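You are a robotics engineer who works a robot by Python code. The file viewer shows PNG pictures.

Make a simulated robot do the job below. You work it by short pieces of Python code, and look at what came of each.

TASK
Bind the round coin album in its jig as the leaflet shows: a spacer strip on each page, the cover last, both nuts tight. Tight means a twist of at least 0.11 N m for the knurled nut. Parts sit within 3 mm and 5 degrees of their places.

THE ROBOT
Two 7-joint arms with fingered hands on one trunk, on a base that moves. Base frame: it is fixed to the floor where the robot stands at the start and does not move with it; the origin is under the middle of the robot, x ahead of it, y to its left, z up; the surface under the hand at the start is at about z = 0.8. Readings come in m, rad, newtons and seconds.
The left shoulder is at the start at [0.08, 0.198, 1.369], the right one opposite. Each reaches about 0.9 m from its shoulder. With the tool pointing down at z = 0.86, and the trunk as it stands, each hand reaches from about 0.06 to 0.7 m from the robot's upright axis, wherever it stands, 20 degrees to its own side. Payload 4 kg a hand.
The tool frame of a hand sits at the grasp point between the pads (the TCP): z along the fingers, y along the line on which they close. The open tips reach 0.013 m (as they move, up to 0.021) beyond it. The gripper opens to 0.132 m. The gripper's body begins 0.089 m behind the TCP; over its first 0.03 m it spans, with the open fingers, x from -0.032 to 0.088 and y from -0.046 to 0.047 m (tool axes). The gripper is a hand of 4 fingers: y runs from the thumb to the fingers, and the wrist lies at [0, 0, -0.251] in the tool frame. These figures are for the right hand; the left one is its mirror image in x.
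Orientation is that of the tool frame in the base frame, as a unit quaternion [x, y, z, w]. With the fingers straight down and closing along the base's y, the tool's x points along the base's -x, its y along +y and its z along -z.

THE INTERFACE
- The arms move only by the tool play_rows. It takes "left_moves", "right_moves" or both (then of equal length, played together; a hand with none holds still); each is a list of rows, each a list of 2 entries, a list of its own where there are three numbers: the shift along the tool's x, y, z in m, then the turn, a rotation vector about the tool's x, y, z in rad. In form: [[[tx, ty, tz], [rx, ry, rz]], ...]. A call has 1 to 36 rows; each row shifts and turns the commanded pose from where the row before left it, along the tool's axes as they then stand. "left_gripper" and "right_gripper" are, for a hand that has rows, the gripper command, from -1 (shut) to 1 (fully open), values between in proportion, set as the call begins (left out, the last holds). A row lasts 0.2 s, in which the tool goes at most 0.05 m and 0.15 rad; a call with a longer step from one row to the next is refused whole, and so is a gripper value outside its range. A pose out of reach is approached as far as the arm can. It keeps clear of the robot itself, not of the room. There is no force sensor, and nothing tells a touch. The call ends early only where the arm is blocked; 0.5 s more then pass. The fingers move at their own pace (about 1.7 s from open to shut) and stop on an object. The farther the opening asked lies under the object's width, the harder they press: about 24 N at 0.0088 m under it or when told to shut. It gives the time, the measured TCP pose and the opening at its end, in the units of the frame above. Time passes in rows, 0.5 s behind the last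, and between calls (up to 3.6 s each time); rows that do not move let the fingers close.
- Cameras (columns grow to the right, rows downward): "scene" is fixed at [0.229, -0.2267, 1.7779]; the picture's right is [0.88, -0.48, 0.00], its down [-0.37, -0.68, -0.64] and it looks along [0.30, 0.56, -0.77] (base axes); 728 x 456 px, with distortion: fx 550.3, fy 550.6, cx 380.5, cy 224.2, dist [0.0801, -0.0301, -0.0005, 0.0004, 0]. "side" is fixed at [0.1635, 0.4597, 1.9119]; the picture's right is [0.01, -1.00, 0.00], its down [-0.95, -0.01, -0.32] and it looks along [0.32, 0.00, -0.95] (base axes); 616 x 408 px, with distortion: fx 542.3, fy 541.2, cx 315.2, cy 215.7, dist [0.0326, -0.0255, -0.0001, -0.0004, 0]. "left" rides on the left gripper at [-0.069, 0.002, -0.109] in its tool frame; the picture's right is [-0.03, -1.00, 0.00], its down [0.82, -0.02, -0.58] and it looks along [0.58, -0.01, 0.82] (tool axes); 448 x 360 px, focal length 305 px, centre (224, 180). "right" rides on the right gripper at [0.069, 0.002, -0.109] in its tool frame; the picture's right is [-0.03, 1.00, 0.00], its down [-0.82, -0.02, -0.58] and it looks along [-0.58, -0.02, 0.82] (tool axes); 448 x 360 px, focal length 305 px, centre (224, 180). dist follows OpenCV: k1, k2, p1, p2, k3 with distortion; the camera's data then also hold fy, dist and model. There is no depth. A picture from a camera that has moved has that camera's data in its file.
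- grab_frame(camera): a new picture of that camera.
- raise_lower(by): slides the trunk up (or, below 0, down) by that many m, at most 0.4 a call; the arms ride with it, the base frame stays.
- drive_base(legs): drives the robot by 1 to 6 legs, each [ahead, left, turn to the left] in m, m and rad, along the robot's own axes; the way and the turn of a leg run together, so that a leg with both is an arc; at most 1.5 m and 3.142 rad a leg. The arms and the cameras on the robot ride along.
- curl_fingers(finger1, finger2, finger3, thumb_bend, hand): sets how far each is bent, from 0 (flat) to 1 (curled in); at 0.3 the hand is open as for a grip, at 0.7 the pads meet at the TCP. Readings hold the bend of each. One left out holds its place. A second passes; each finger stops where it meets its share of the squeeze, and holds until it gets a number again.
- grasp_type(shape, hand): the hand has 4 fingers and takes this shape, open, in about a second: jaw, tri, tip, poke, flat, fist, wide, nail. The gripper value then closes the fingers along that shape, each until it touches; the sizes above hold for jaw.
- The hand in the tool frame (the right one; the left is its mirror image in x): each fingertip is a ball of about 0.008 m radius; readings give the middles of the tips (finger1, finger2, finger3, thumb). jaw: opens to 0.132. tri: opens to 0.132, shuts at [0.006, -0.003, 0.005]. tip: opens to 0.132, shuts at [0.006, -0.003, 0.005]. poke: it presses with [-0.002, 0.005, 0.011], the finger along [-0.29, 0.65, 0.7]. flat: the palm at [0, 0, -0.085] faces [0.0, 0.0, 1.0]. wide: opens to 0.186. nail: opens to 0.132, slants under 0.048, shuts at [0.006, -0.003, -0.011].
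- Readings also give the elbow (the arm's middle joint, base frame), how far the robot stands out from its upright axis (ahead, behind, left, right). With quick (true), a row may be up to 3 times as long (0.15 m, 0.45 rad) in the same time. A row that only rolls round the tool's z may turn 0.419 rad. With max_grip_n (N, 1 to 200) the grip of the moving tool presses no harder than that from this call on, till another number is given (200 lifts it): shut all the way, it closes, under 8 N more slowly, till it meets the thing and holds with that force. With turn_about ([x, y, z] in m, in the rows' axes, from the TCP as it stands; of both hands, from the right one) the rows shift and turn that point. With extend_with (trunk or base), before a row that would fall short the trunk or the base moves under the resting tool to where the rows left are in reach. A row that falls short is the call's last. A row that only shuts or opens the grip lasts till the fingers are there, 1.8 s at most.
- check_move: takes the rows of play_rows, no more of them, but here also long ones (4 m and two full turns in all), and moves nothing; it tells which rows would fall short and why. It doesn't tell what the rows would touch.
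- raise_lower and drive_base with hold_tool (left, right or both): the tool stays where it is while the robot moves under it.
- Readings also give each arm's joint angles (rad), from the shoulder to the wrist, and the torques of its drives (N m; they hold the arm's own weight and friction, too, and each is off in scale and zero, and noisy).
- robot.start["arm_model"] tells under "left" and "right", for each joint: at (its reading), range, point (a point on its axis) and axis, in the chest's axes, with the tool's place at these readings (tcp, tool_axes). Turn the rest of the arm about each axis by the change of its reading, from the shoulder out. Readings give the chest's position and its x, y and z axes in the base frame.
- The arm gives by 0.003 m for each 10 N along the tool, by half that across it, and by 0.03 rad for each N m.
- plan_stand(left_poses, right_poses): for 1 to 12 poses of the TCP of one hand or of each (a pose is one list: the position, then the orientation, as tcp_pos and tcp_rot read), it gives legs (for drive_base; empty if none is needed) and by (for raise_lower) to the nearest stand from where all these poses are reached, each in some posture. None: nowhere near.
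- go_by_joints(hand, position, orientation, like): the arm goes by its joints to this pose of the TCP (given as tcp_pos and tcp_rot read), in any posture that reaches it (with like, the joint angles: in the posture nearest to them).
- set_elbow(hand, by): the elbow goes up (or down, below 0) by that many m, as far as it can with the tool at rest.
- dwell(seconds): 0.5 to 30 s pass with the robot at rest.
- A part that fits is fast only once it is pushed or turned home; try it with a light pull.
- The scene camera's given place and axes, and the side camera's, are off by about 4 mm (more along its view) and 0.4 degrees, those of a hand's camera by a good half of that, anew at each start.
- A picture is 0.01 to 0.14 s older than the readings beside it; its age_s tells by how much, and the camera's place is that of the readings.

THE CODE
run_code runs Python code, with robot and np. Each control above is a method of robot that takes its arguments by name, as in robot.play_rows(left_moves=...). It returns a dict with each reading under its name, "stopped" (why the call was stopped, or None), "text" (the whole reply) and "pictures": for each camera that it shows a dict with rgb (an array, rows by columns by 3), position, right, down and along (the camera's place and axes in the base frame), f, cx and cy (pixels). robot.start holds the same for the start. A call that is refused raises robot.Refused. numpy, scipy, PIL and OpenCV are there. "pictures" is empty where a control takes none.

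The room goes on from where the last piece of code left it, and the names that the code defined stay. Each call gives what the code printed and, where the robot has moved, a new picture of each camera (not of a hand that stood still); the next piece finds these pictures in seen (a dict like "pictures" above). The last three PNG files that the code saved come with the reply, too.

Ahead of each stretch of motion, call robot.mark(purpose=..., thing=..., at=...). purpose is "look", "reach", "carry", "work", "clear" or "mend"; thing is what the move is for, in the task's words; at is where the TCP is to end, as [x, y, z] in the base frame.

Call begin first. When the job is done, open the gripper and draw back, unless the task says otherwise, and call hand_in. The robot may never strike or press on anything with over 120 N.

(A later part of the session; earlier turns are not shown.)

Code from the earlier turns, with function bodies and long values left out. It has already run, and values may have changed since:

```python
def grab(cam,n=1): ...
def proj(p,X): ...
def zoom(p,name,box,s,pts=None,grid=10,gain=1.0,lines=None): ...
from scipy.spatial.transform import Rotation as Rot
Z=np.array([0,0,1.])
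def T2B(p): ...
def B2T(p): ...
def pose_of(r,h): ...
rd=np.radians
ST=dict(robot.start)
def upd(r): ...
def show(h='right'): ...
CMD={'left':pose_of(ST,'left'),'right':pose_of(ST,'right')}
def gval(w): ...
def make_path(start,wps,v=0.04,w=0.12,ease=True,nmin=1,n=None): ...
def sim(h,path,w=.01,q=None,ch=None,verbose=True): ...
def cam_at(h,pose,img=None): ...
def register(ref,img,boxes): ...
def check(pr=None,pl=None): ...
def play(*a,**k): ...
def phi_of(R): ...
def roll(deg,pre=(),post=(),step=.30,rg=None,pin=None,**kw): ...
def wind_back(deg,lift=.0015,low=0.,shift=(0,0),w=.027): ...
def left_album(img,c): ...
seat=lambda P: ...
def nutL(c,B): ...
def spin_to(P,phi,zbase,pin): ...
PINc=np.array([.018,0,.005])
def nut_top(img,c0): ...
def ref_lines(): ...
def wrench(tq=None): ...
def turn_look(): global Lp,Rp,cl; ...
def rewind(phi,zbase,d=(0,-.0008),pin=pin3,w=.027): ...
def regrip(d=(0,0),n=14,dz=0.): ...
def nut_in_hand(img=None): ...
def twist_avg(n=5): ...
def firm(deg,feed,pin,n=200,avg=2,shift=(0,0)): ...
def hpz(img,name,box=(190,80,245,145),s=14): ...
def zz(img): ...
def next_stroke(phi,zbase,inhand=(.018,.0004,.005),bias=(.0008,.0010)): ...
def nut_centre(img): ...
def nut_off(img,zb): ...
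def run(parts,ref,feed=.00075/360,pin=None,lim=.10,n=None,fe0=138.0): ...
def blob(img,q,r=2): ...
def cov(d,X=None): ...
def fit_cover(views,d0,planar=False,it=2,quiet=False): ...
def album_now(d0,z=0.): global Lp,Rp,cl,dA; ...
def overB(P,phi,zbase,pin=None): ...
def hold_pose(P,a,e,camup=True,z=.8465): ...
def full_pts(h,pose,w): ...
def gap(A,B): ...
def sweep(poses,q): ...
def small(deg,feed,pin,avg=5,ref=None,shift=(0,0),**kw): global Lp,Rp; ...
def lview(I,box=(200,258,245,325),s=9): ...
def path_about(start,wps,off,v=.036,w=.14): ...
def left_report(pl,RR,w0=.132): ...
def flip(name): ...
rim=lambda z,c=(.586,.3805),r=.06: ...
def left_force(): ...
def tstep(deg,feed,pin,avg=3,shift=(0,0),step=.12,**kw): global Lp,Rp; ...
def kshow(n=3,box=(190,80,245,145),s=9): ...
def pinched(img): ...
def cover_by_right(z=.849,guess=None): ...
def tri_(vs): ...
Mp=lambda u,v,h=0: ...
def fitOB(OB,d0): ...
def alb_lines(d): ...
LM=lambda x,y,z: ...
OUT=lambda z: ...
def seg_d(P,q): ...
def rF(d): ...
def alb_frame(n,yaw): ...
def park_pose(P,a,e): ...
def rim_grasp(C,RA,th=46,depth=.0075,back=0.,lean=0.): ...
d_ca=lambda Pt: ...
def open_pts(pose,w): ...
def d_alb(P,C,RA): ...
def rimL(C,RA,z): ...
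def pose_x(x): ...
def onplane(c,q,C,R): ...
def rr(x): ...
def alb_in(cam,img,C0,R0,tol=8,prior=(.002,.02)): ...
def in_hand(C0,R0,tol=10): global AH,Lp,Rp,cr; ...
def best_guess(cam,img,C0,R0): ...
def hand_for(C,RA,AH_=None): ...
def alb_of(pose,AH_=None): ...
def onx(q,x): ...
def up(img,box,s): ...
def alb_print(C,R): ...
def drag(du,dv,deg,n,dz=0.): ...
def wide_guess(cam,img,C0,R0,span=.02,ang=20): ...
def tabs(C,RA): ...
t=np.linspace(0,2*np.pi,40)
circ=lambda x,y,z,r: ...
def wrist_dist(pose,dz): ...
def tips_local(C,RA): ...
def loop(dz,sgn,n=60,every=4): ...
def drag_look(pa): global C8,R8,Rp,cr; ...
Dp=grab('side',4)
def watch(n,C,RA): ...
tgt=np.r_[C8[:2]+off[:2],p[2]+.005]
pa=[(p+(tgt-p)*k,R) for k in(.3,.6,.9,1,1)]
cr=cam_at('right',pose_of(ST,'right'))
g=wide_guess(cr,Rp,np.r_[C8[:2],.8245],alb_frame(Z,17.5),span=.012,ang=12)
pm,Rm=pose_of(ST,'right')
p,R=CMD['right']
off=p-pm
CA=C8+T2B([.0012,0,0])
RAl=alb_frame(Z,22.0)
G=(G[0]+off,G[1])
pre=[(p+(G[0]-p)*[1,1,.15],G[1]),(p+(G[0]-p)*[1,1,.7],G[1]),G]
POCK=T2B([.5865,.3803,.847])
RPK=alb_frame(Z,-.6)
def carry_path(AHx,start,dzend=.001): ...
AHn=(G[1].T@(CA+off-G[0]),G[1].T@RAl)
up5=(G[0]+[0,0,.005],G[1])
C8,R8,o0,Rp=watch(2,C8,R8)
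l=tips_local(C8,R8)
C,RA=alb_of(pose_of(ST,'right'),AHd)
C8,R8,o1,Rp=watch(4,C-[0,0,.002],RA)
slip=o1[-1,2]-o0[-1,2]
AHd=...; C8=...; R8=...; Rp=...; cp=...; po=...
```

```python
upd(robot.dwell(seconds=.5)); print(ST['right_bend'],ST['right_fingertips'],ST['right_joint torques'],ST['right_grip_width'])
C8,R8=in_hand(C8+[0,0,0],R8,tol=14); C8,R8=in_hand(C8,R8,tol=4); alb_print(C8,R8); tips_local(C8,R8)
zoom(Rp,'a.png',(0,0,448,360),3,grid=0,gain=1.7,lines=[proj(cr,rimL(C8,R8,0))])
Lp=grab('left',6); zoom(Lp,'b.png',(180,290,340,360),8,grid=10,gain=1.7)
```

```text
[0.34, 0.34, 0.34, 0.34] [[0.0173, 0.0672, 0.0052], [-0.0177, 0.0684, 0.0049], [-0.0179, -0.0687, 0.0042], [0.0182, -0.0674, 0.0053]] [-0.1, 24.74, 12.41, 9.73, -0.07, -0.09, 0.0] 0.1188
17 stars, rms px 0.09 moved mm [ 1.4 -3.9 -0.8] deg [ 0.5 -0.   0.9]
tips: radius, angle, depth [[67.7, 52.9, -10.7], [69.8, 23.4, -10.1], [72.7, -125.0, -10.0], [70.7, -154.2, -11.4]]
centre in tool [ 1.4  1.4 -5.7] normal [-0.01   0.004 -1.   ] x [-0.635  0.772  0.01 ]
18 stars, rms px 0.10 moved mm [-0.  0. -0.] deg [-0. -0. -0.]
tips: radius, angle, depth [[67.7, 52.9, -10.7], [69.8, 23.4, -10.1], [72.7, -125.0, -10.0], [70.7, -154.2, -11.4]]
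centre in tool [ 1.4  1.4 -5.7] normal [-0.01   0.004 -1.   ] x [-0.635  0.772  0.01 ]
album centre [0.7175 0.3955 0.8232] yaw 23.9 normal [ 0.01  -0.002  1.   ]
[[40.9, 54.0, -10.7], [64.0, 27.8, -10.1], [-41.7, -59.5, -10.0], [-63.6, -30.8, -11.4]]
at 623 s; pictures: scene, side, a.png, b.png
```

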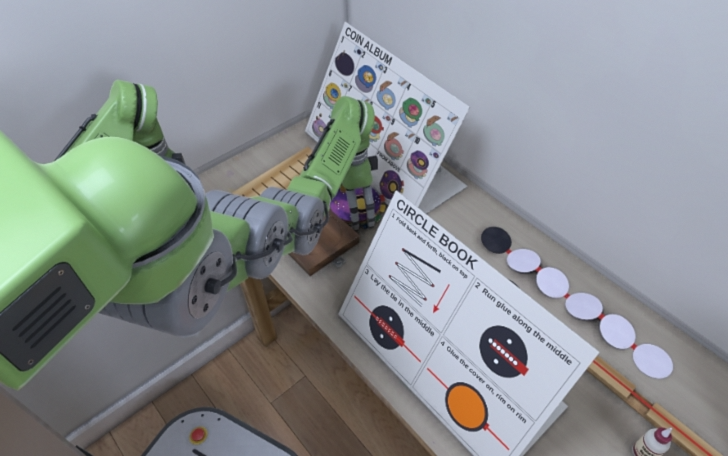

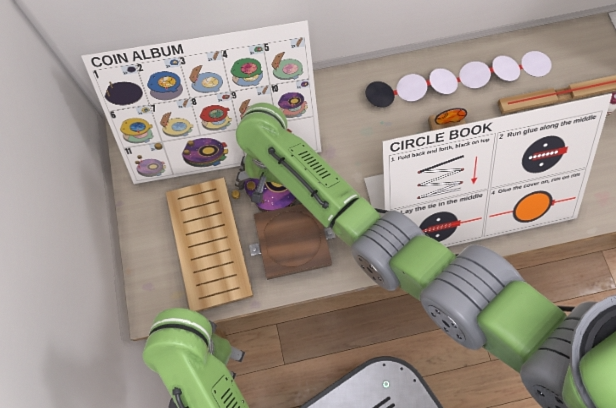

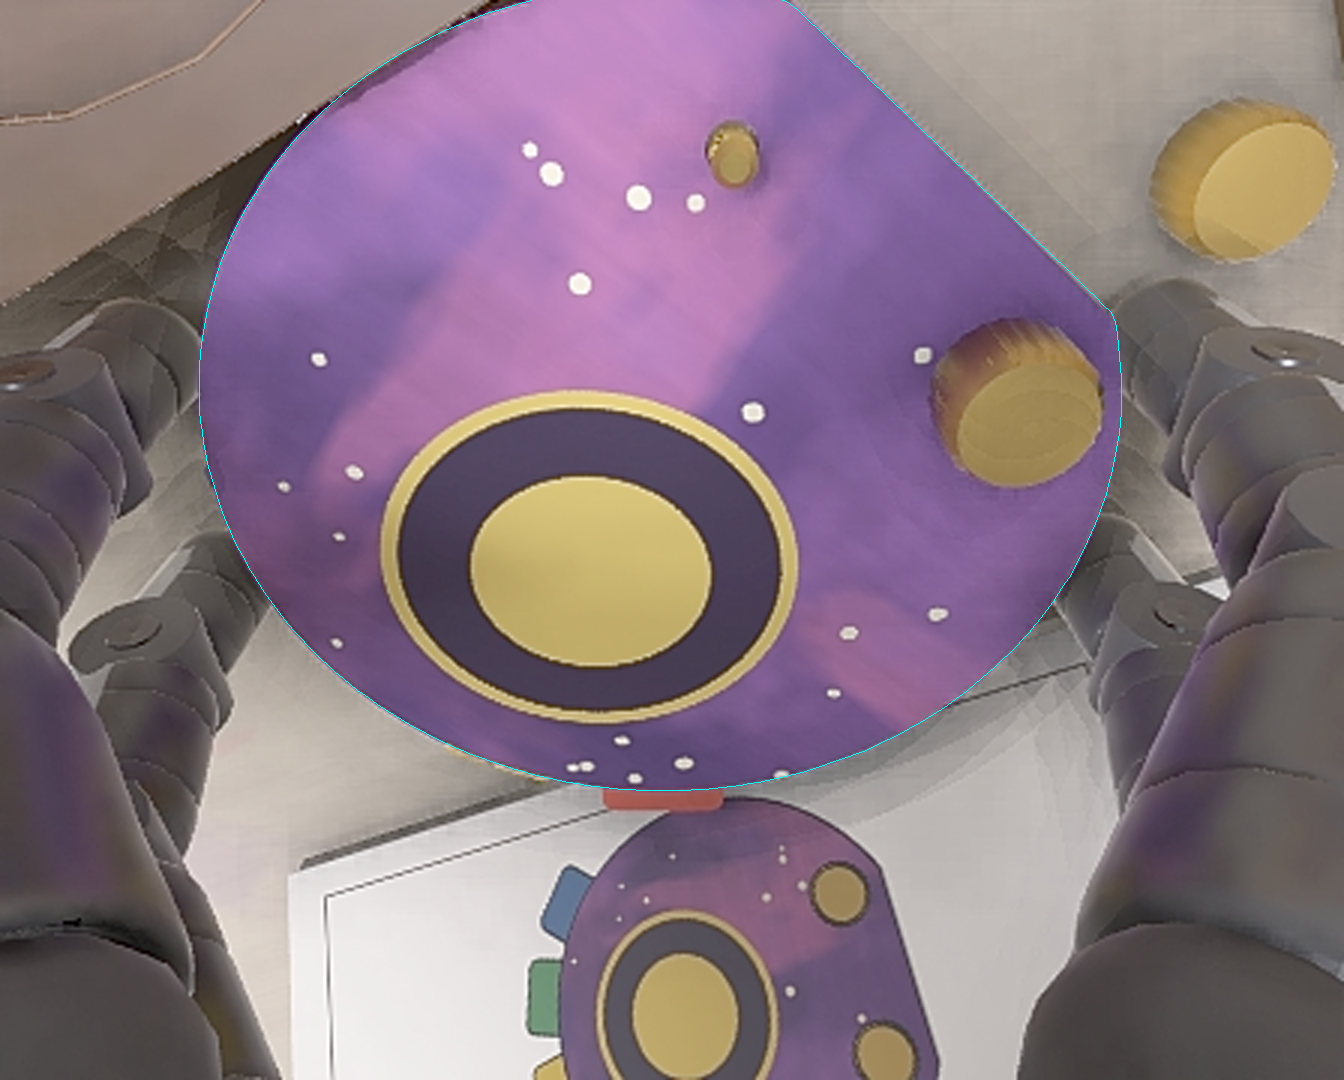

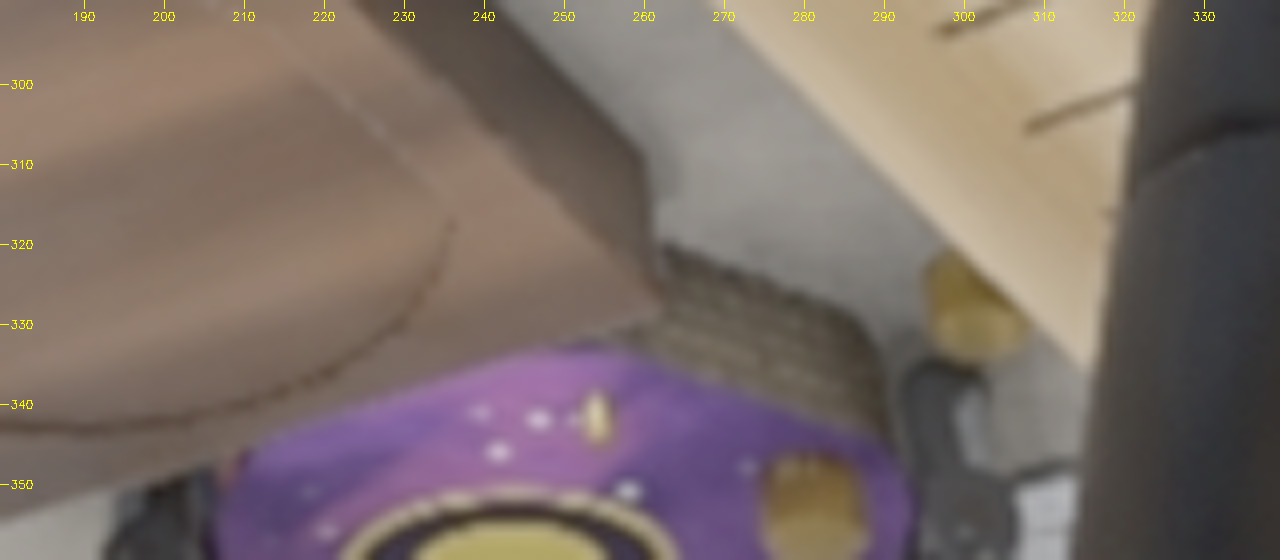

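```python
p,R=CMD['right']; G=(p+R@np.array([.0013,.0014,.0006]),R)
def carry_path(AHx,start,dzend=.0):
    E=hand_for(POCK,RPK,AHx); xx=E[1][:,0].copy(); xx[2]=0; xx/=np.linalg.norm(xx); Re=np.array([xx,np.cross(-Z,xx),-Z]).T
    E=(POCK+off-Re@AHx[0]+[0,0,dzend],Re); zt=E[0][2]+.012; s,Rs=start
    rv=Rot.from_matrix(Re@Rs.T).as_rotvec(); out=[(np.r_[s[:2],s[2]+(zt-s[2])*k]+T2B([.0015,0,0]),Rs) for k in(.5,1.)]
    for k,dz in((.1,.001),(.4,.001),(.72,0),(.93,-.001),(1.,-.004)): out.append((np.r_[(s+(E[0]-s)*k)[:2],zt+dz],Rot.from_rotvec(rv*k).as_matrix()@Rs))
    out+=[(E[0]+[0,0,z],Re) for z in(.003,0)]
    return out
robot.mark(purpose='mend',thing='coin album',at=G[0].tolist())
play(right=[G],max_grip_n=30)
upd(robot.curl_fingers(finger1=.366,thumb_bend=.366,finger2=.368,finger3=.368,hand='right'))
print(ST['right_bend'],ST['right_fingertips'],ST['right_joint torques'])
C8,R8,o0,Rp=watch(3,C8,R8); l=tips_local(C8,R8); print(np.round(np.hypot(l[:,0],l[:,1]),1)); po=pose_of(ST,'right'); z0=po[0][2]; AHd=(po[1].T@(C8-po[0]),po[1].T@R8)
up5=(G[0]+[0,0,.006]+T2B([.0005,0,0]),G[1])
play(right=[up5]); print(ST['right_bend'],ST['right_fingertips'],ST['right_joint torques'])
C,RA=alb_of(pose_of(ST,'right'),AHd); C8,R8,o1,Rp=watch(5,C-[0,0,.003],RA); tips_local(C8,R8); alb_print(C8,R8)
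slip=o1[-1,2]-o0[-1,2]; print('slip',slip,'hand rose',ST['right_tcp_pos'][2]-z0)
if slip<2.2 and o1[-1,2]-o1[0,2]<.9 and np.abs(o1[-1,3:5]).max()<2.5 and abs(o1[-1,0])<3:
    po=pose_of(ST,'right'); AHd=(po[1].T@(C8-po[0]),po[1].T@R8); cp=carry_path(AHd,up5,.001)
    robot.mark(purpose='carry',thing='coin album',at=cp[-1][0].tolist())
    play(right=cp); print(ST['right_bend'],ST['right_fingertips'],ST['right_joint torques'])
    C8,R8,o2,Rp=watch(3,*alb_of(pose_of(ST,'right'),AHd)); tips_local(C8,R8); alb_print(C8,R8)
```

```text
right n 1 err mm [-0.7  1.2 -0.4] mrad [ 2. -1. -2.] w 0.1188 q [-0.18, 0.941, -0.312, 0.967, 0.63, -1.941, 0.047] t 623.7
[0.36, 0.36, 0.36, 0.35] [[0.0177, 0.065, 0.0047], [-0.0187, 0.0645, 0.0046], [-0.0178, -0.0653, 0.005], [0.019, -0.0648, 0.0052]] [0.47, 24.59, 12.71, 10.48, -0.04, -0.09, 0.09]
centre in tool xyz, tilt x y, yaw
[[ 0.7  0.4 -6.1 -0.5  0.5 50.7]
 [ 0.8  0.4 -6.1 -0.5  0.5 50.8]
 [ 0.8  0.4 -6.2 -0.5  0.5 50.8]]
[[39.5, 53.9, -10.4], [62.1, 25.3, -10.0], [-39.0, -56.0, -11.6], [-61.9, -27.2, -12.2]]
[66.8 67.1 68.2 67.6]
right n 1 err mm [-1.7  1.6  1.7] mrad [ 2. -1. -2.] w 0.1145 q [-0.178, 0.939, -0.309, 0.984, 0.646, -1.97, 0.061] t 626.1
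[0.36, 0.36, 0.36, 0.35] [[0.0177, 0.065, 0.0047], [-0.0187, 0.0645, 0.0046], [-0.0178, -0.0653, 0.005], [0.019, -0.0648, 0.0052]] [0.34, 24.79, 12.53, 9.24, -0.13, -0.13, 0.08]
centre in tool xyz, tilt x y, yaw
[[ 1.2  0.4  0.7 -0.4  0.3 51.1]
 [ 1.2  0.4  0.7 -0.4  0.3 51.1]
 [ 1.2  0.4  0.7 -0.3  0.3 51.1]
 [ 1.2  0.4  0.6 -0.4  0.3 51.1]
 [ 1.3  0.4  0.6 -0.3  0.2 51.2]]
[[40.0, 53.3, -3.9], [62.5, 24.7, -3.6], [-39.2, -56.1, -4.6], [-61.9, -27.1, -5.0]]
album centre [0.7155 0.3978 0.8248] yaw 24.5 normal [ 0.007 -0.001  1.   ]
slip 6.760326408822555 hand rose 0.008299999999999974
at 627 s; pictures: scene, right, side
```

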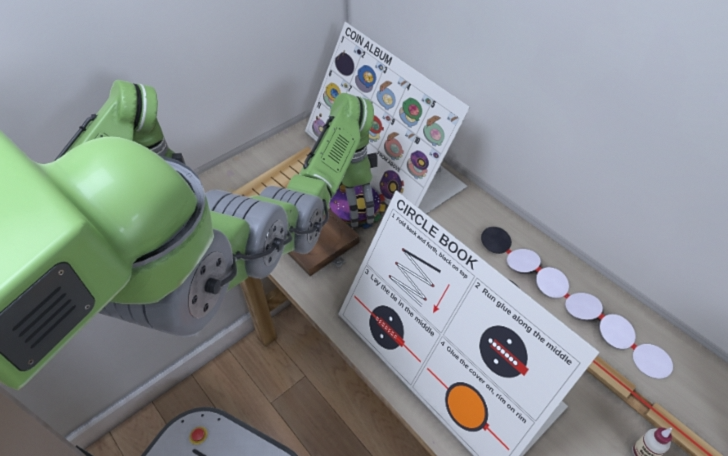

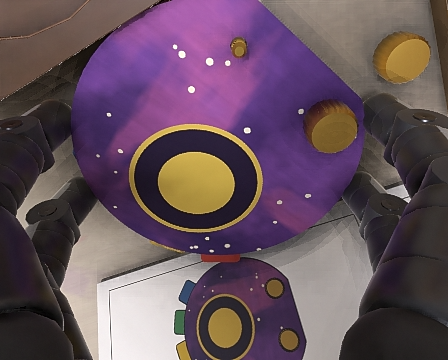

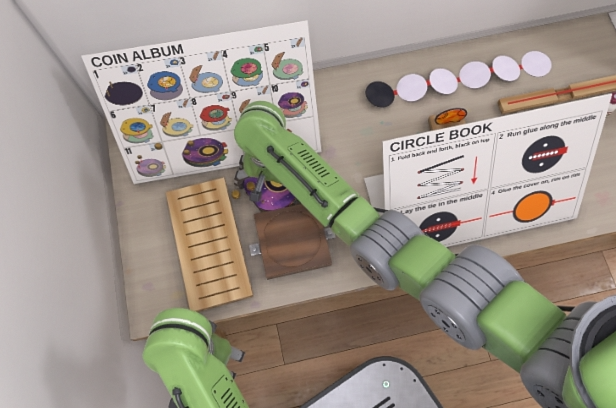

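```python
G=(G[0]+G[1]@np.array([.0008,0,.0005])+T2B([.0005,0,0]),G[1])
robot.mark(purpose='mend',thing='coin album',at=G[0].tolist())
play(right=[(G[0]+[0,0,.003],G[1]),G])
upd(robot.curl_fingers(finger1=.385,thumb_bend=.387,finger2=.385,finger3=.387,hand='right'))
print(ST['right_bend'],ST['right_fingertips'],ST['right_joint torques'])
C8,R8,o0,Rp=watch(3,C8,R8); l=tips_local(C8,R8); print(np.round(np.hypot(l[:,0],l[:,1]),1)); po=pose_of(ST,'right'); z0=po[0][2]; AHd=(po[1].T@(C8-po[0]),po[1].T@R8)
up5=(G[0]+[0,0,.005]+T2B([.0005,0,0]),G[1])
play(right=[up5]); print(ST['right_bend'],ST['right_fingertips'],ST['right_joint torques'])
C,RA=alb_of(pose_of(ST,'right'),AHd); C8,R8,o1,Rp=watch(5,C-[0,0,.003],RA); tips_local(C8,R8); alb_print(C8,R8)
slip=o1[-1,2]-o0[-1,2]; print('slip',slip,'hand rose',ST['right_tcp_pos'][2]-z0)
if slip<2.0 and o1[-1,2]-o1[0,2]<.9 and np.abs(o1[-1,3:5]).max()<2.5 and abs(o1[-1,0])<3 and C8[2]>.8262:
    po=pose_of(ST,'right'); AHd=(po[1].T@(C8-po[0]),po[1].T@R8); cp=carry_path(AHd,up5,.001)
    robot.mark(purpose='carry',thing='coin album',at=cp[-1][0].tolist())
    play(right=cp); print(ST['right_bend'],ST['right_fingertips'],ST['right_joint torques'])
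    C8,R8,o2,Rp=watch(3,*alb_of(pose_of(ST,'right'),AHd)); tips_local(C8,R8); alb_print(C8,R8)
```

```text
right n 2 err mm [ 0.4 -0.4 -0.1] mrad [ 0.  0. -2.] w 0.1144 q [-0.18, 0.942, -0.311, 0.958, 0.628, -1.937, 0.044] t 627.3
[0.36, 0.36, 0.37, 0.37] [[0.0186, 0.0635, 0.0053], [-0.0182, 0.0635, 0.0052], [-0.0181, -0.0631, 0.0057], [0.0183, -0.0629, 0.0053]] [-0.14, 25.18, 12.61, 9.96, 0.02, -0.14, 0.06]
centre in tool xyz, tilt x y, yaw
[[ 1.1  1.3 -6.5 -0.6  0.5 51. ]
 [ 1.2  1.4 -6.5 -0.7  0.5 51.2]
 [ 1.   1.2 -6.5 -0.6  0.4 51.1]]
[[37.6, 52.7, -11.5], [60.7, 24.1, -11.0], [-37.9, -55.3, -12.5], [-60.6, -26.8, -12.5]]
[64.8 65.3 67.1 66.3]
right n 1 err mm [-0.9  0.5  0.4] mrad [ 2. -1. -2.] w 0.1113 q [-0.178, 0.937, -0.307, 0.977, 0.641, -1.962, 0.056] t 629.1
[0.36, 0.36, 0.37, 0.37] [[0.0186, 0.0635, 0.0053], [-0.0182, 0.0635, 0.0052], [-0.0172, -0.0614, 0.005], [0.0183, -0.0629, 0.0053]] [0.49, 24.93, 12.09, 9.84, 0.08, -0.16, 0.13]
centre in tool xyz, tilt x y, yaw
[[ 1.8  1.5 -1.7 -0.5  0.3 51.1]
 [ 1.7  1.5 -1.7 -0.5  0.3 51.1]
 [ 1.7  1.5 -1.6 -0.6  0.3 51.1]
 [ 1.7  1.4 -1.6 -0.6  0.3 51.1]
 [ 1.7  1.4 -1.7 -0.6  0.3 51.1]]
[[37.8, 52.1, -6.8], [60.9, 23.4, -6.3], [-37.0, -54.2, -6.8], [-60.4, -27.5, -7.5]]
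album centre [0.716  0.3982 0.8243] yaw 24.5 normal [ 0.011 -0.002  1.   ]
slip 4.857974113995703 hand rose 0.00539999999999996
at 630 s; pictures: scene, right, side
```

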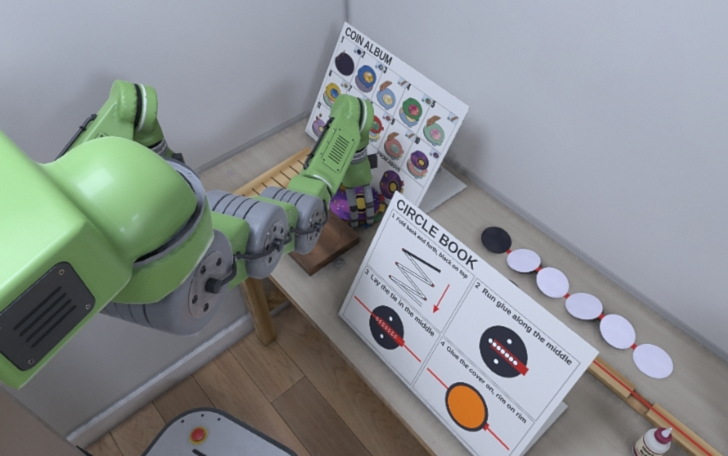

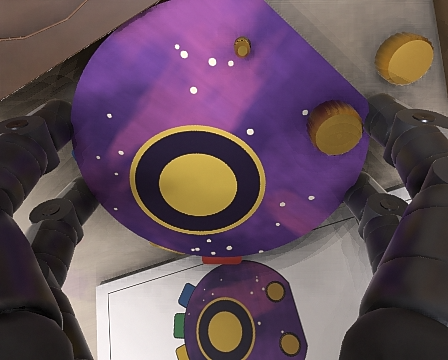

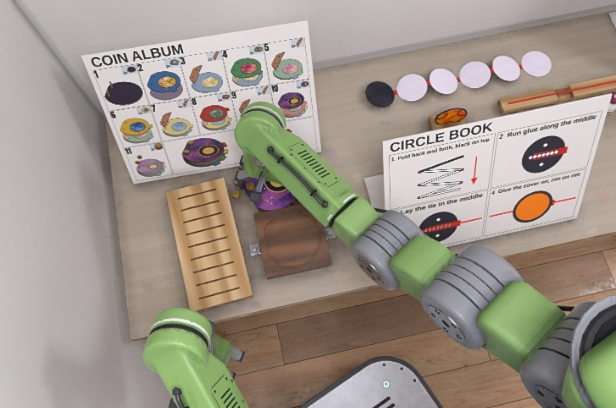

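```python
NUT=np.array([.0217,.0400,0.])
def nut_grip(C,RA,ang,h,lean=0.,pin=PINc):
    "pair A on the far nut; closing line at local angle ang; ball centres h over the cover"
    x=RA@np.array([np.cos(rd(ang+90)),np.sin(rd(ang+90)),0]); z=-RA[:,2]; R=np.array([x,np.cross(z,x),z]).T
    R=R@Rot.from_rotvec([0,-rd(lean),0]).as_matrix(); return C+RA@(NUT+[0,0,h])-R@pin,R
CA=np.r_[C8[:2],.8241]; RAl=alb_frame(Z,24.5)
GN=nut_grip(CA,RAl,60,.009,12); print(np.round(B2T(GN[0]),4),np.round(B2T(GN[1][:,2]),3),phi_of(GN[1]))
p,R=CMD['right']
up1=[(p+[0,0,z],R) for z in(.004,.016,.032,.042)]
hov=(GN[0]+[0,0,.022],GN[1])
pa=make_path(up1[-1],[(hov[0]*.6+up1[-1][0]*.4+[0,0,.008],Rot.from_rotvec(.6*Rot.from_matrix(hov[1]@R.T).as_rotvec()).as_matrix()@R),hov],n=8)
Q,cl,_=sim('right',up1+pa+[GN]); a,ra=open_pts(GN,.03); print('leaflet A',(d_ca(B2T(a))-ra).min())
if check(up1+pa+[GN]):
    robot.mark(purpose='mend',thing='far knurled nut',at=hov[0].tolist())
    play(right=up1,rg=gval(.122))
    play(right=pa,rg=gval(.030),max_grip_n=30); print(ST['right_bend'],ST['right_fingertips'])
    Rp=grab('right',3); cr=cam_at('right',pose_of(ST,'right')); g=wide_guess(cr,Rp,CA,RAl,span=.008,ang=6)
    C8,R8=in_hand(*g,tol=5); alb_print(C8,R8); tips_local(C8,R8)
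```

```text
[0.7357 0.442  0.8417] [ 0.207 -0.02  -0.978] -5.499999999999996
right rows 13 ik err 0.0002 leaflet clr 0.079 q end [-0.29  0.93 -0.29  1.02  0.43 -1.81 -0.28] qmin [-0.29  0.92 -0.3   0.98  0.43 -2.17 -0.28] qmax [-0.18  0.94 -0.27  1.11  0.75 -1.81  0.17]
leaflet A 0.034391326760694486
every row is in reach
right n 4 err mm [-1.6  0.7  1.7] mrad [ 3. -3. -2.] w 0.1183 q [-0.18, 0.911, -0.271, 1.114, 0.764, -2.18, 0.18] t 634.6
right n 8 err mm [-0.7  0.   1.3] mrad [ 0. -2. -1.] w 0.0287 q [-0.286, 0.897, -0.251, 1.091, 0.482, -1.918, -0.237] t 636.7
[0.65, 0.66, 0.66, 0.6] [[0.0182, 0.0171, 0.0038], [-0.0181, 0.0156, 0.0032], [-0.0176, -0.0157, 0.0027], [0.0191, -0.0212, 0.0036]]
11 stars, rms px 0.09 moved mm [-0.5  1.5  0.8] deg [-0.1  0.5 -0.3]
tips: radius, angle, depth [[63.5, 63.6, 32.7], [69.5, 33.2, 41.2], [43.5, 14.8, 41.5], [25.5, 70.7, 32.6]]
centre in tool [ 21.7 -46.3  36.3] normal [-0.218  0.002 -0.976] x [-0.847  0.496  0.19 ]
album centre [0.7169 0.3972 0.8249] yaw 24.2 normal [0.009 0.001 1.   ]
[[28.3, 56.8, 32.7], [58.1, 38.0, 41.2], [42.1, 11.1, 41.5], [8.4, 24.1, 32.6]]
at 637 s; pictures: scene, right, side
```

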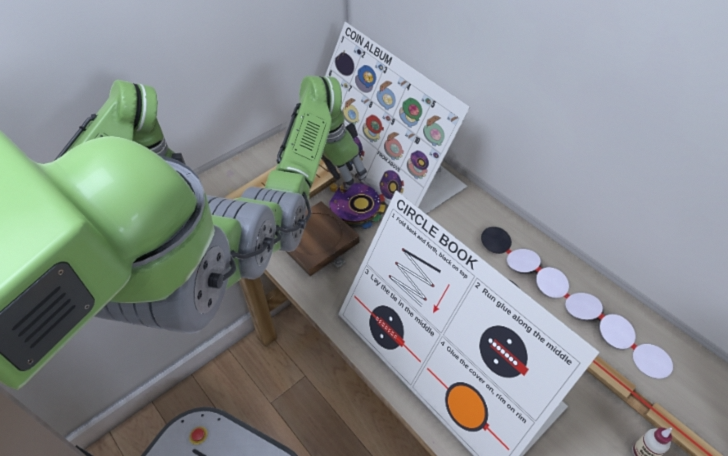

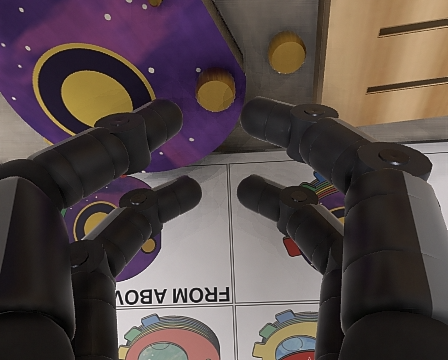

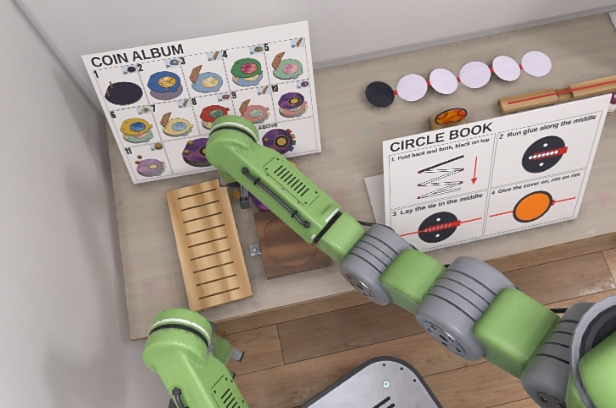

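```python
C8,R8=in_hand(C8,R8,tol=5); po=pose_of(ST,'right')
circ=lambda C,RA,x,y,z,r: C+(np.c_[x+r*np.cos(t),y+r*np.sin(t),z+0*t])@RA.T
zoom(Rp,'a.png',(150,50,290,150),8,grid=10,gain=1.3,lines=[proj(cr,circ(C8,R8,NUT[0],NUT[1],.012,.0081)),proj(cr,circ(C8,R8,NUT[0],NUT[1],.0,.009))])
pinl=R8.T@(po[0]+po[1]@PINc-C8); print('pinch local',np.round(pinl*1e3,1))
```

```text
11 stars, rms px 0.09 moved mm [-0.  0.  0.] deg [ 0.  0. -0.]
tips: radius, angle, depth [[63.5, 63.6, 32.7], [69.4, 33.2, 41.2], [43.5, 14.8, 41.5], [25.5, 70.7, 32.6]]
centre in tool [ 21.7 -46.3  36.3] normal [-0.218  0.002 -0.976] x [-0.847  0.496  0.19 ]
pinch local [20.2 41.8 31.5]
at 637 s; pictures: a.png
```

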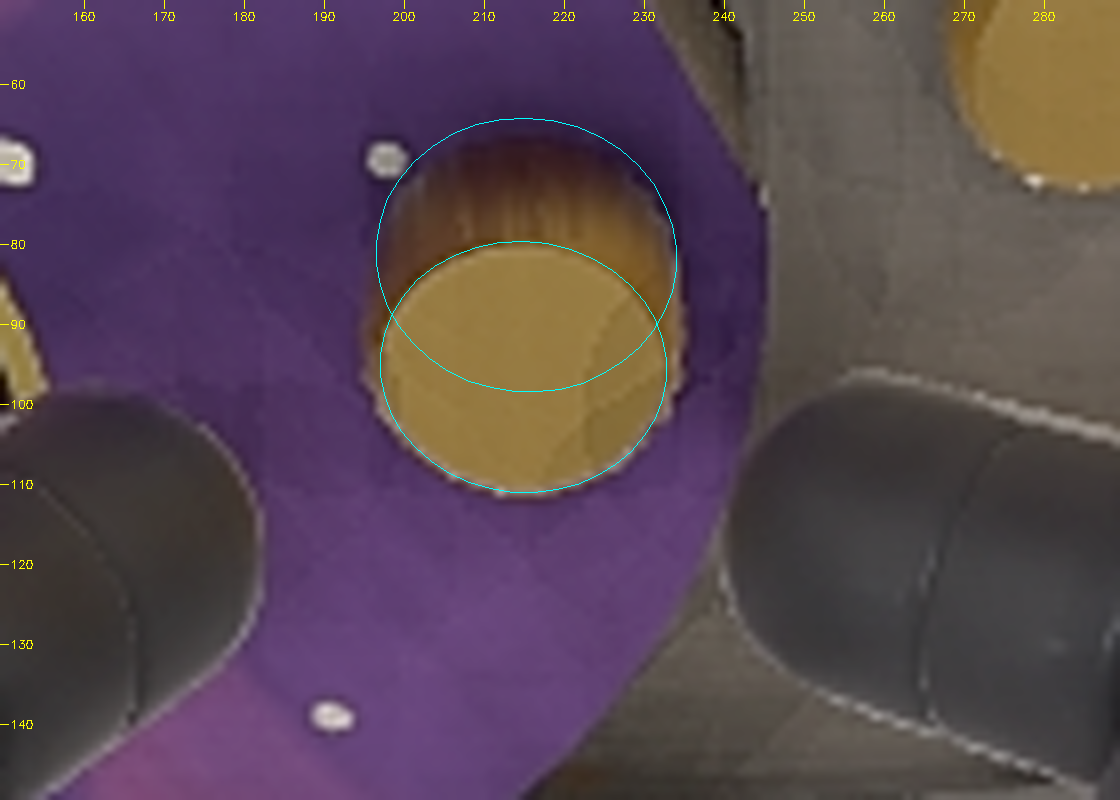

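```python
p,R=CMD['right']; d=R8@(np.array([.0221,.0399,.0095])-pinl); print(np.round(B2T(d)*1e3,1))
pa=[(p+d*[k,k,kz],R) for k,kz in((.6,.1),(1,.35),(1,.65),(1,.88),(1,1))]
robot.mark(purpose='mend',thing='far knurled nut',at=pa[-1][0].tolist())
play(right=pa); print(ST['right_bend'],ST['right_fingertips'],ST['right_joint torques'])
C8,R8=in_hand(C8,R8,tol=8); po=pose_of(ST,'right'); tips_local(C8,R8)
pinl=R8.T@(po[0]+po[1]@PINc-C8); print('pinch local',np.round(pinl*1e3,1))
zoom(Rp,'a.png',(150,60,290,160),8,grid=10,gain=1.3,lines=[proj(cr,circ(C8,R8,NUT[0],NUT[1],.012,.0081))])
```

```text
[  2.3  -0.9 -22. ]
right n 5 err mm [-0.3  0.6 -0.3] mrad [ 2. -2. -1.] w 0.0284 q [-0.283, 0.916, -0.269, 1.007, 0.428, -1.806, -0.283] t 638.0
[0.61, 0.61, 0.61, 0.61] [[0.0183, 0.0236, 0.0045], [-0.0184, 0.0221, 0.0051], [-0.0175, -0.0213, 0.0066], [0.0183, -0.0225, 0.0046]] [0.06, 24.11, 12.66, 10.78, -0.14, -0.15, 0.08]
9 stars, rms px 0.13 moved mm [-0.2 -0.2 -1.7] deg [-0.  -0.1  0.1]
tips: radius, angle, depth [[70.0, 60.5, 10.2], [77.1, 32.7, 17.5], [43.0, 5.7, 15.7], [23.9, 61.1, 9.9]]
centre in tool [ 20.  -46.4  14.2] normal [-0.216  0.005 -0.976] x [-0.846  0.498  0.189]
[[34.5, 60.9, 10.2], [64.9, 41.6, 17.5], [42.8, 4.3, 15.7], [11.5, 20.9, 9.9]]
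pinch local [23.1 40.2  9.7]
at 639 s; pictures: scene, right, side, a.png
```

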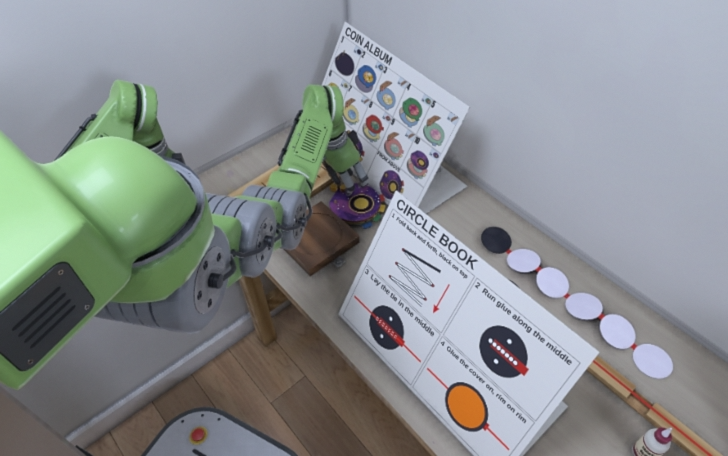

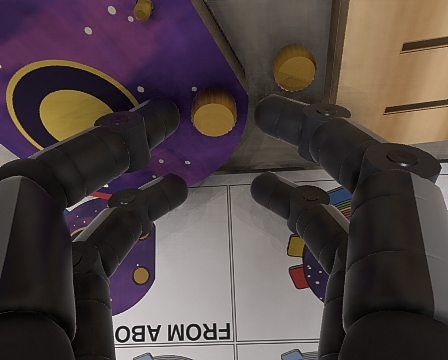

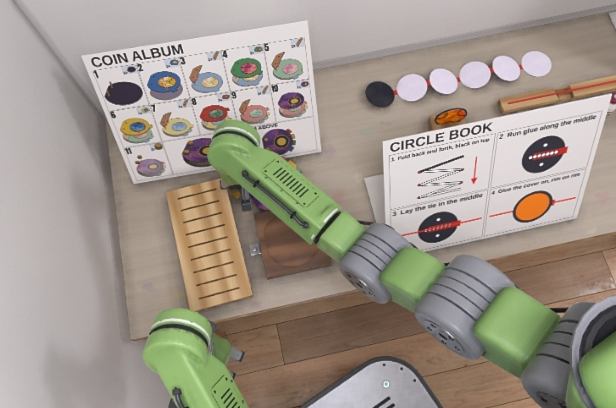

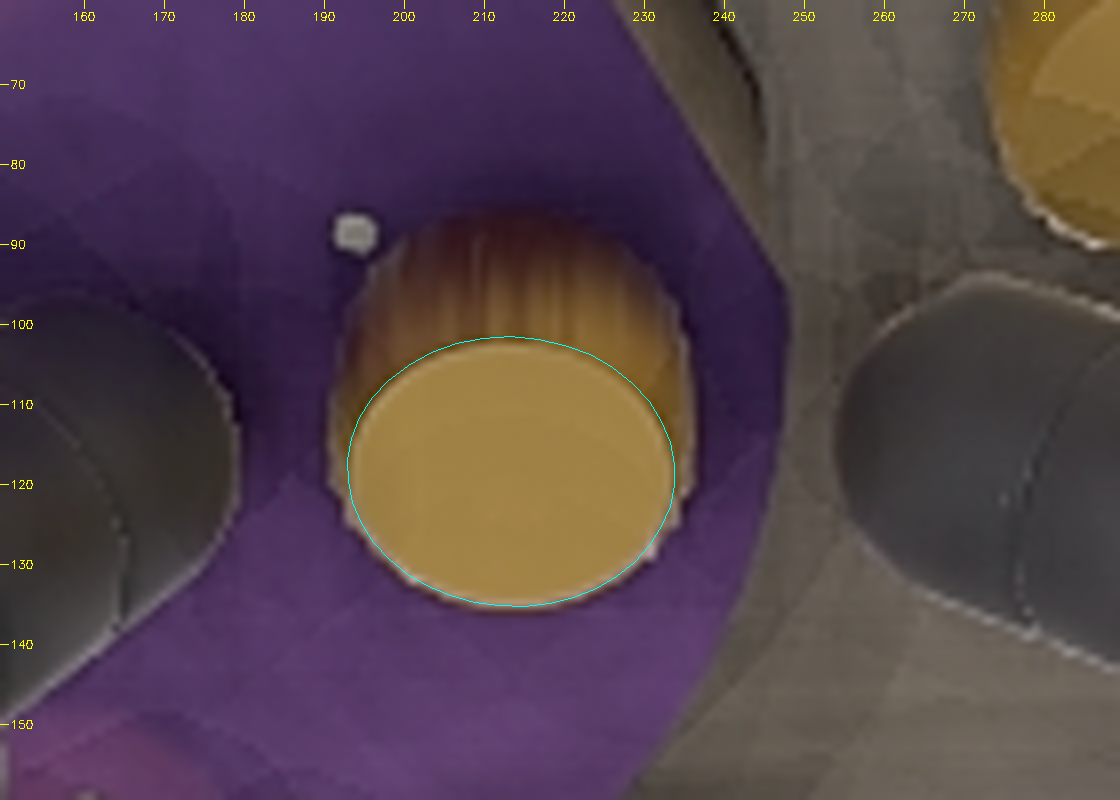

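```python
p,R=CMD['right']; G=(p+R8@np.array([-.0012,-.0001,-.0015]),R)
robot.mark(purpose='mend',thing='far knurled nut',at=G[0].tolist())
play(right=[G])
upd(robot.curl_fingers(finger1=.68,thumb_bend=.684,hand='right'))
print(ST['right_bend'],ST['right_fingertips'],ST['right_joint torques'])
C8,R8,o0,Rp0=watch(3,C8,R8); l=tips_local(C8,R8); po=pose_of(ST,'right'); z0=po[0][2]; AHd=(po[1].T@(C8-po[0]),po[1].T@R8)
print('pinch local',np.round(R8.T@(po[0]+po[1]@PINc-C8)*1e3,1)); zoom(Rp0,'a.png',(150,60,290,160),8,grid=10,gain=1.3)
if l[[0,3],2].max()<10.8 and 30<np.linalg.norm(l[0]-l[3])<36.5:
    up5=(G[0]+[0,0,.006]+T2B([.0005,0,0]),G[1])
    play(right=[(G[0]+[0,0,.003],G[1]),up5]); print(ST['right_bend'],ST['right_fingertips'],ST['right_joint torques'])
    C,RA=alb_of(pose_of(ST,'right'),AHd); C8,R8,o1,Rp=watch(6,C-[0,0,.0015],RA); tips_local(C8,R8); alb_print(C8,R8)
    print('hand rose',ST['right_tcp_pos'][2]-z0); zoom(Rp,'b.png',(150,60,290,160),8,grid=10,gain=1.3)
```

```text
right n 1 err mm [-0.7  0.8  0.4] mrad [ 2. -2. -1.] w 0.0284 q [-0.284, 0.911, -0.269, 1.014, 0.428, -1.808, -0.281] t 639.3
[0.68, 0.61, 0.61, 0.68] [[0.0178, 0.011, 0.0046], [-0.0184, 0.0221, 0.0051], [-0.0175, -0.0213, 0.0066], [0.0183, -0.0106, 0.0048]] [1.03, 22.89, 12.46, 9.75, -0.31, -0.12, 0.07]
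centre in tool xyz, tilt x y, yaw
[[ 16.8 -48.7  24.4 -12.2   0.   34.1]
 [ 14.3 -53.7  28.3   3.    1.5  33.2]
 [ 14.4 -53.8  27.4   4.9   1.1  33.2]]
[[34.0, 54.6, 24.3], [70.2, 44.2, 21.0], [45.7, 8.5, 18.7], [21.7, 36.8, 23.7]]
pinch local [27.8 45.5 23.7]
at 641 s; pictures: scene, right, side, a.png
```

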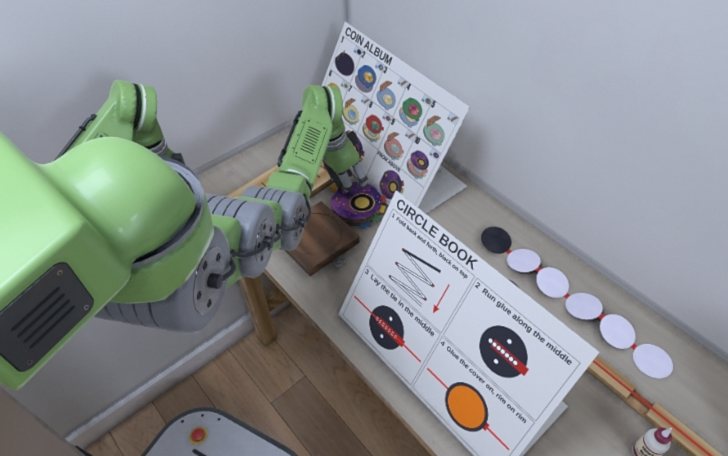

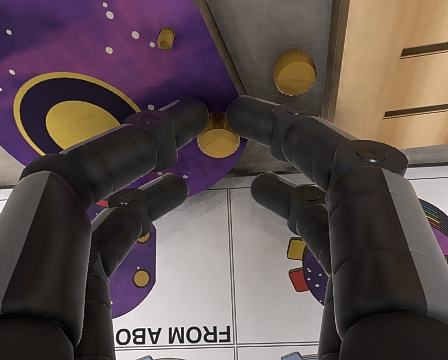

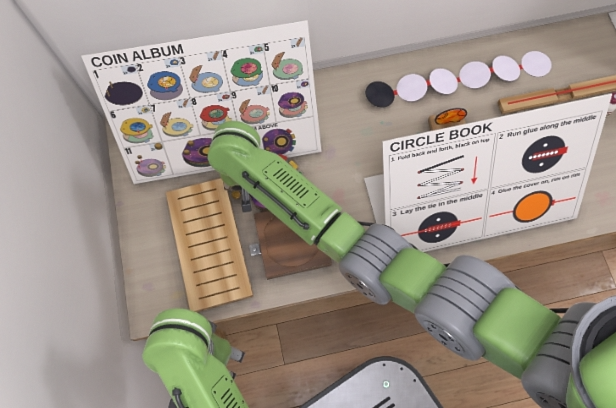

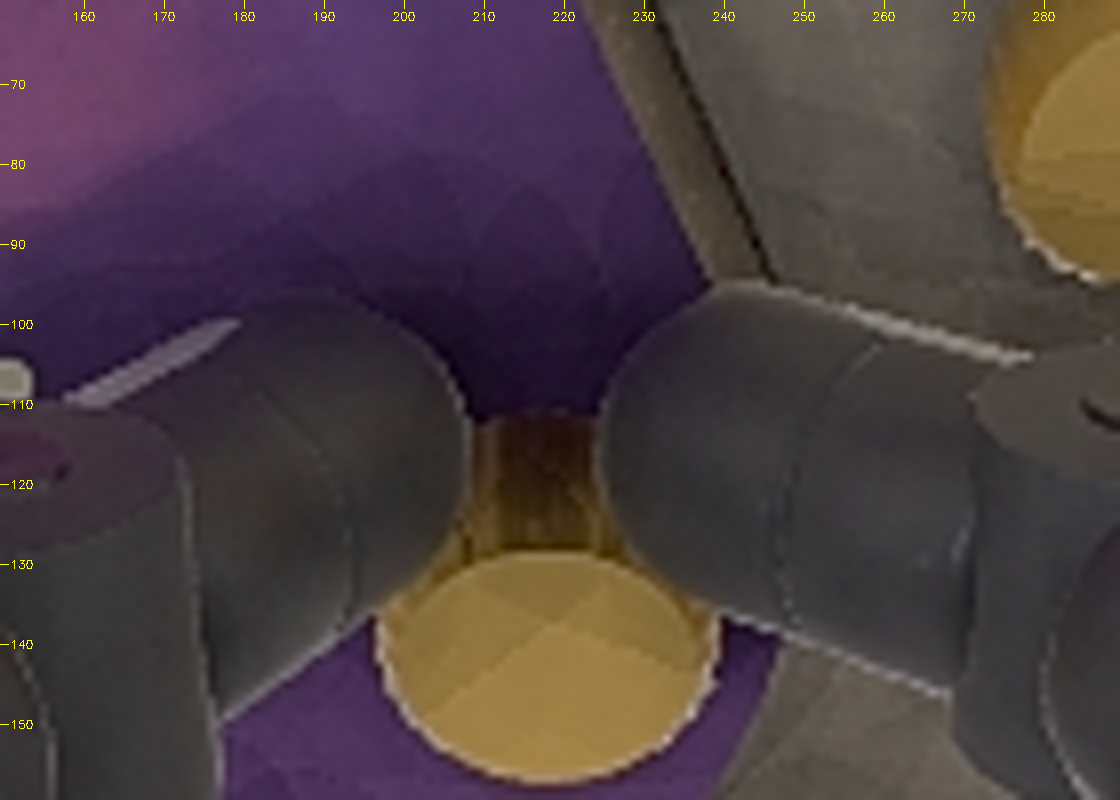

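```python
upd(robot.dwell(seconds=.5)); print(ST['right_bend'],ST['right_fingertips'],ST['right_joint torques']); show()
Rp=grab('right',6); cr=cam_at('right',pose_of(ST,'right')); g=wide_guess(cr,Rp,T2B([.719,.397,.8241]),alb_frame(Z,20),span=.012,ang=15)
C8,R8=in_hand(*g,tol=5); alb_print(C8,R8); tips_local(C8,R8)
foot=np.array([T2B([.7790,.3075,.7985]),T2B([.7903,.5376,.7985])])
zoom(Rp,'a.png',(0,0,448,360),3,grid=0,gain=1.5,lines=[proj(cr,rimL(C8,R8,0)),proj(cr,np.linspace(*foot,20))])
Dp2=grab('side',4); print(np.round(register(Dp,Dp2,[(90,40,190,75),(190,30,300,60),(110,120,170,175)]),2))
```

```text
[0.68, 0.61, 0.61, 0.67] [[0.0178, 0.011, 0.0046], [-0.0184, 0.0221, 0.0051], [-0.0175, -0.0213, 0.0066], [0.0183, -0.0106, 0.0048]] [0.24, 23.89, 13.22, 10.17, -0.17, -0.03, 0.03]
right t 645.1 tcp [0.7362 0.4407 0.8421] z [ 0.209 -0.018 -0.978] x [-0.973  0.095 -0.21 ] w 0.0072 q [-0.284, 0.911, -0.269, 1.014, 0.429, -1.808, -0.281]
8 stars, rms px 0.15 moved mm [ 0.1 -1.  -0.2] deg [-0.6  0.7 -1.3]
tips: radius, angle, depth [[57.7, 74.6, 10.5], [74.5, 45.4, 18.2], [38.3, 19.5, 15.9], [36.3, 78.8, 9.9]]
centre in tool [ 14.2 -46.5  15.4] normal [-0.22   0.013 -0.975] x [-0.908  0.362  0.21 ]
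album centre [0.721  0.3955 0.8239] yaw 15.7 normal [0.012 0.01  1.   ]
[[15.3, 55.6, 10.5], [52.3, 53.0, 18.2], [36.1, 12.8, 15.9], [7.1, 35.7, 9.9]]
[[-0.41 -0.36  0.18]
 [-0.49 -0.72  0.18]
 [-0.2  -0.28  0.09]]
at 649 s; pictures: scene, side, a.png
```

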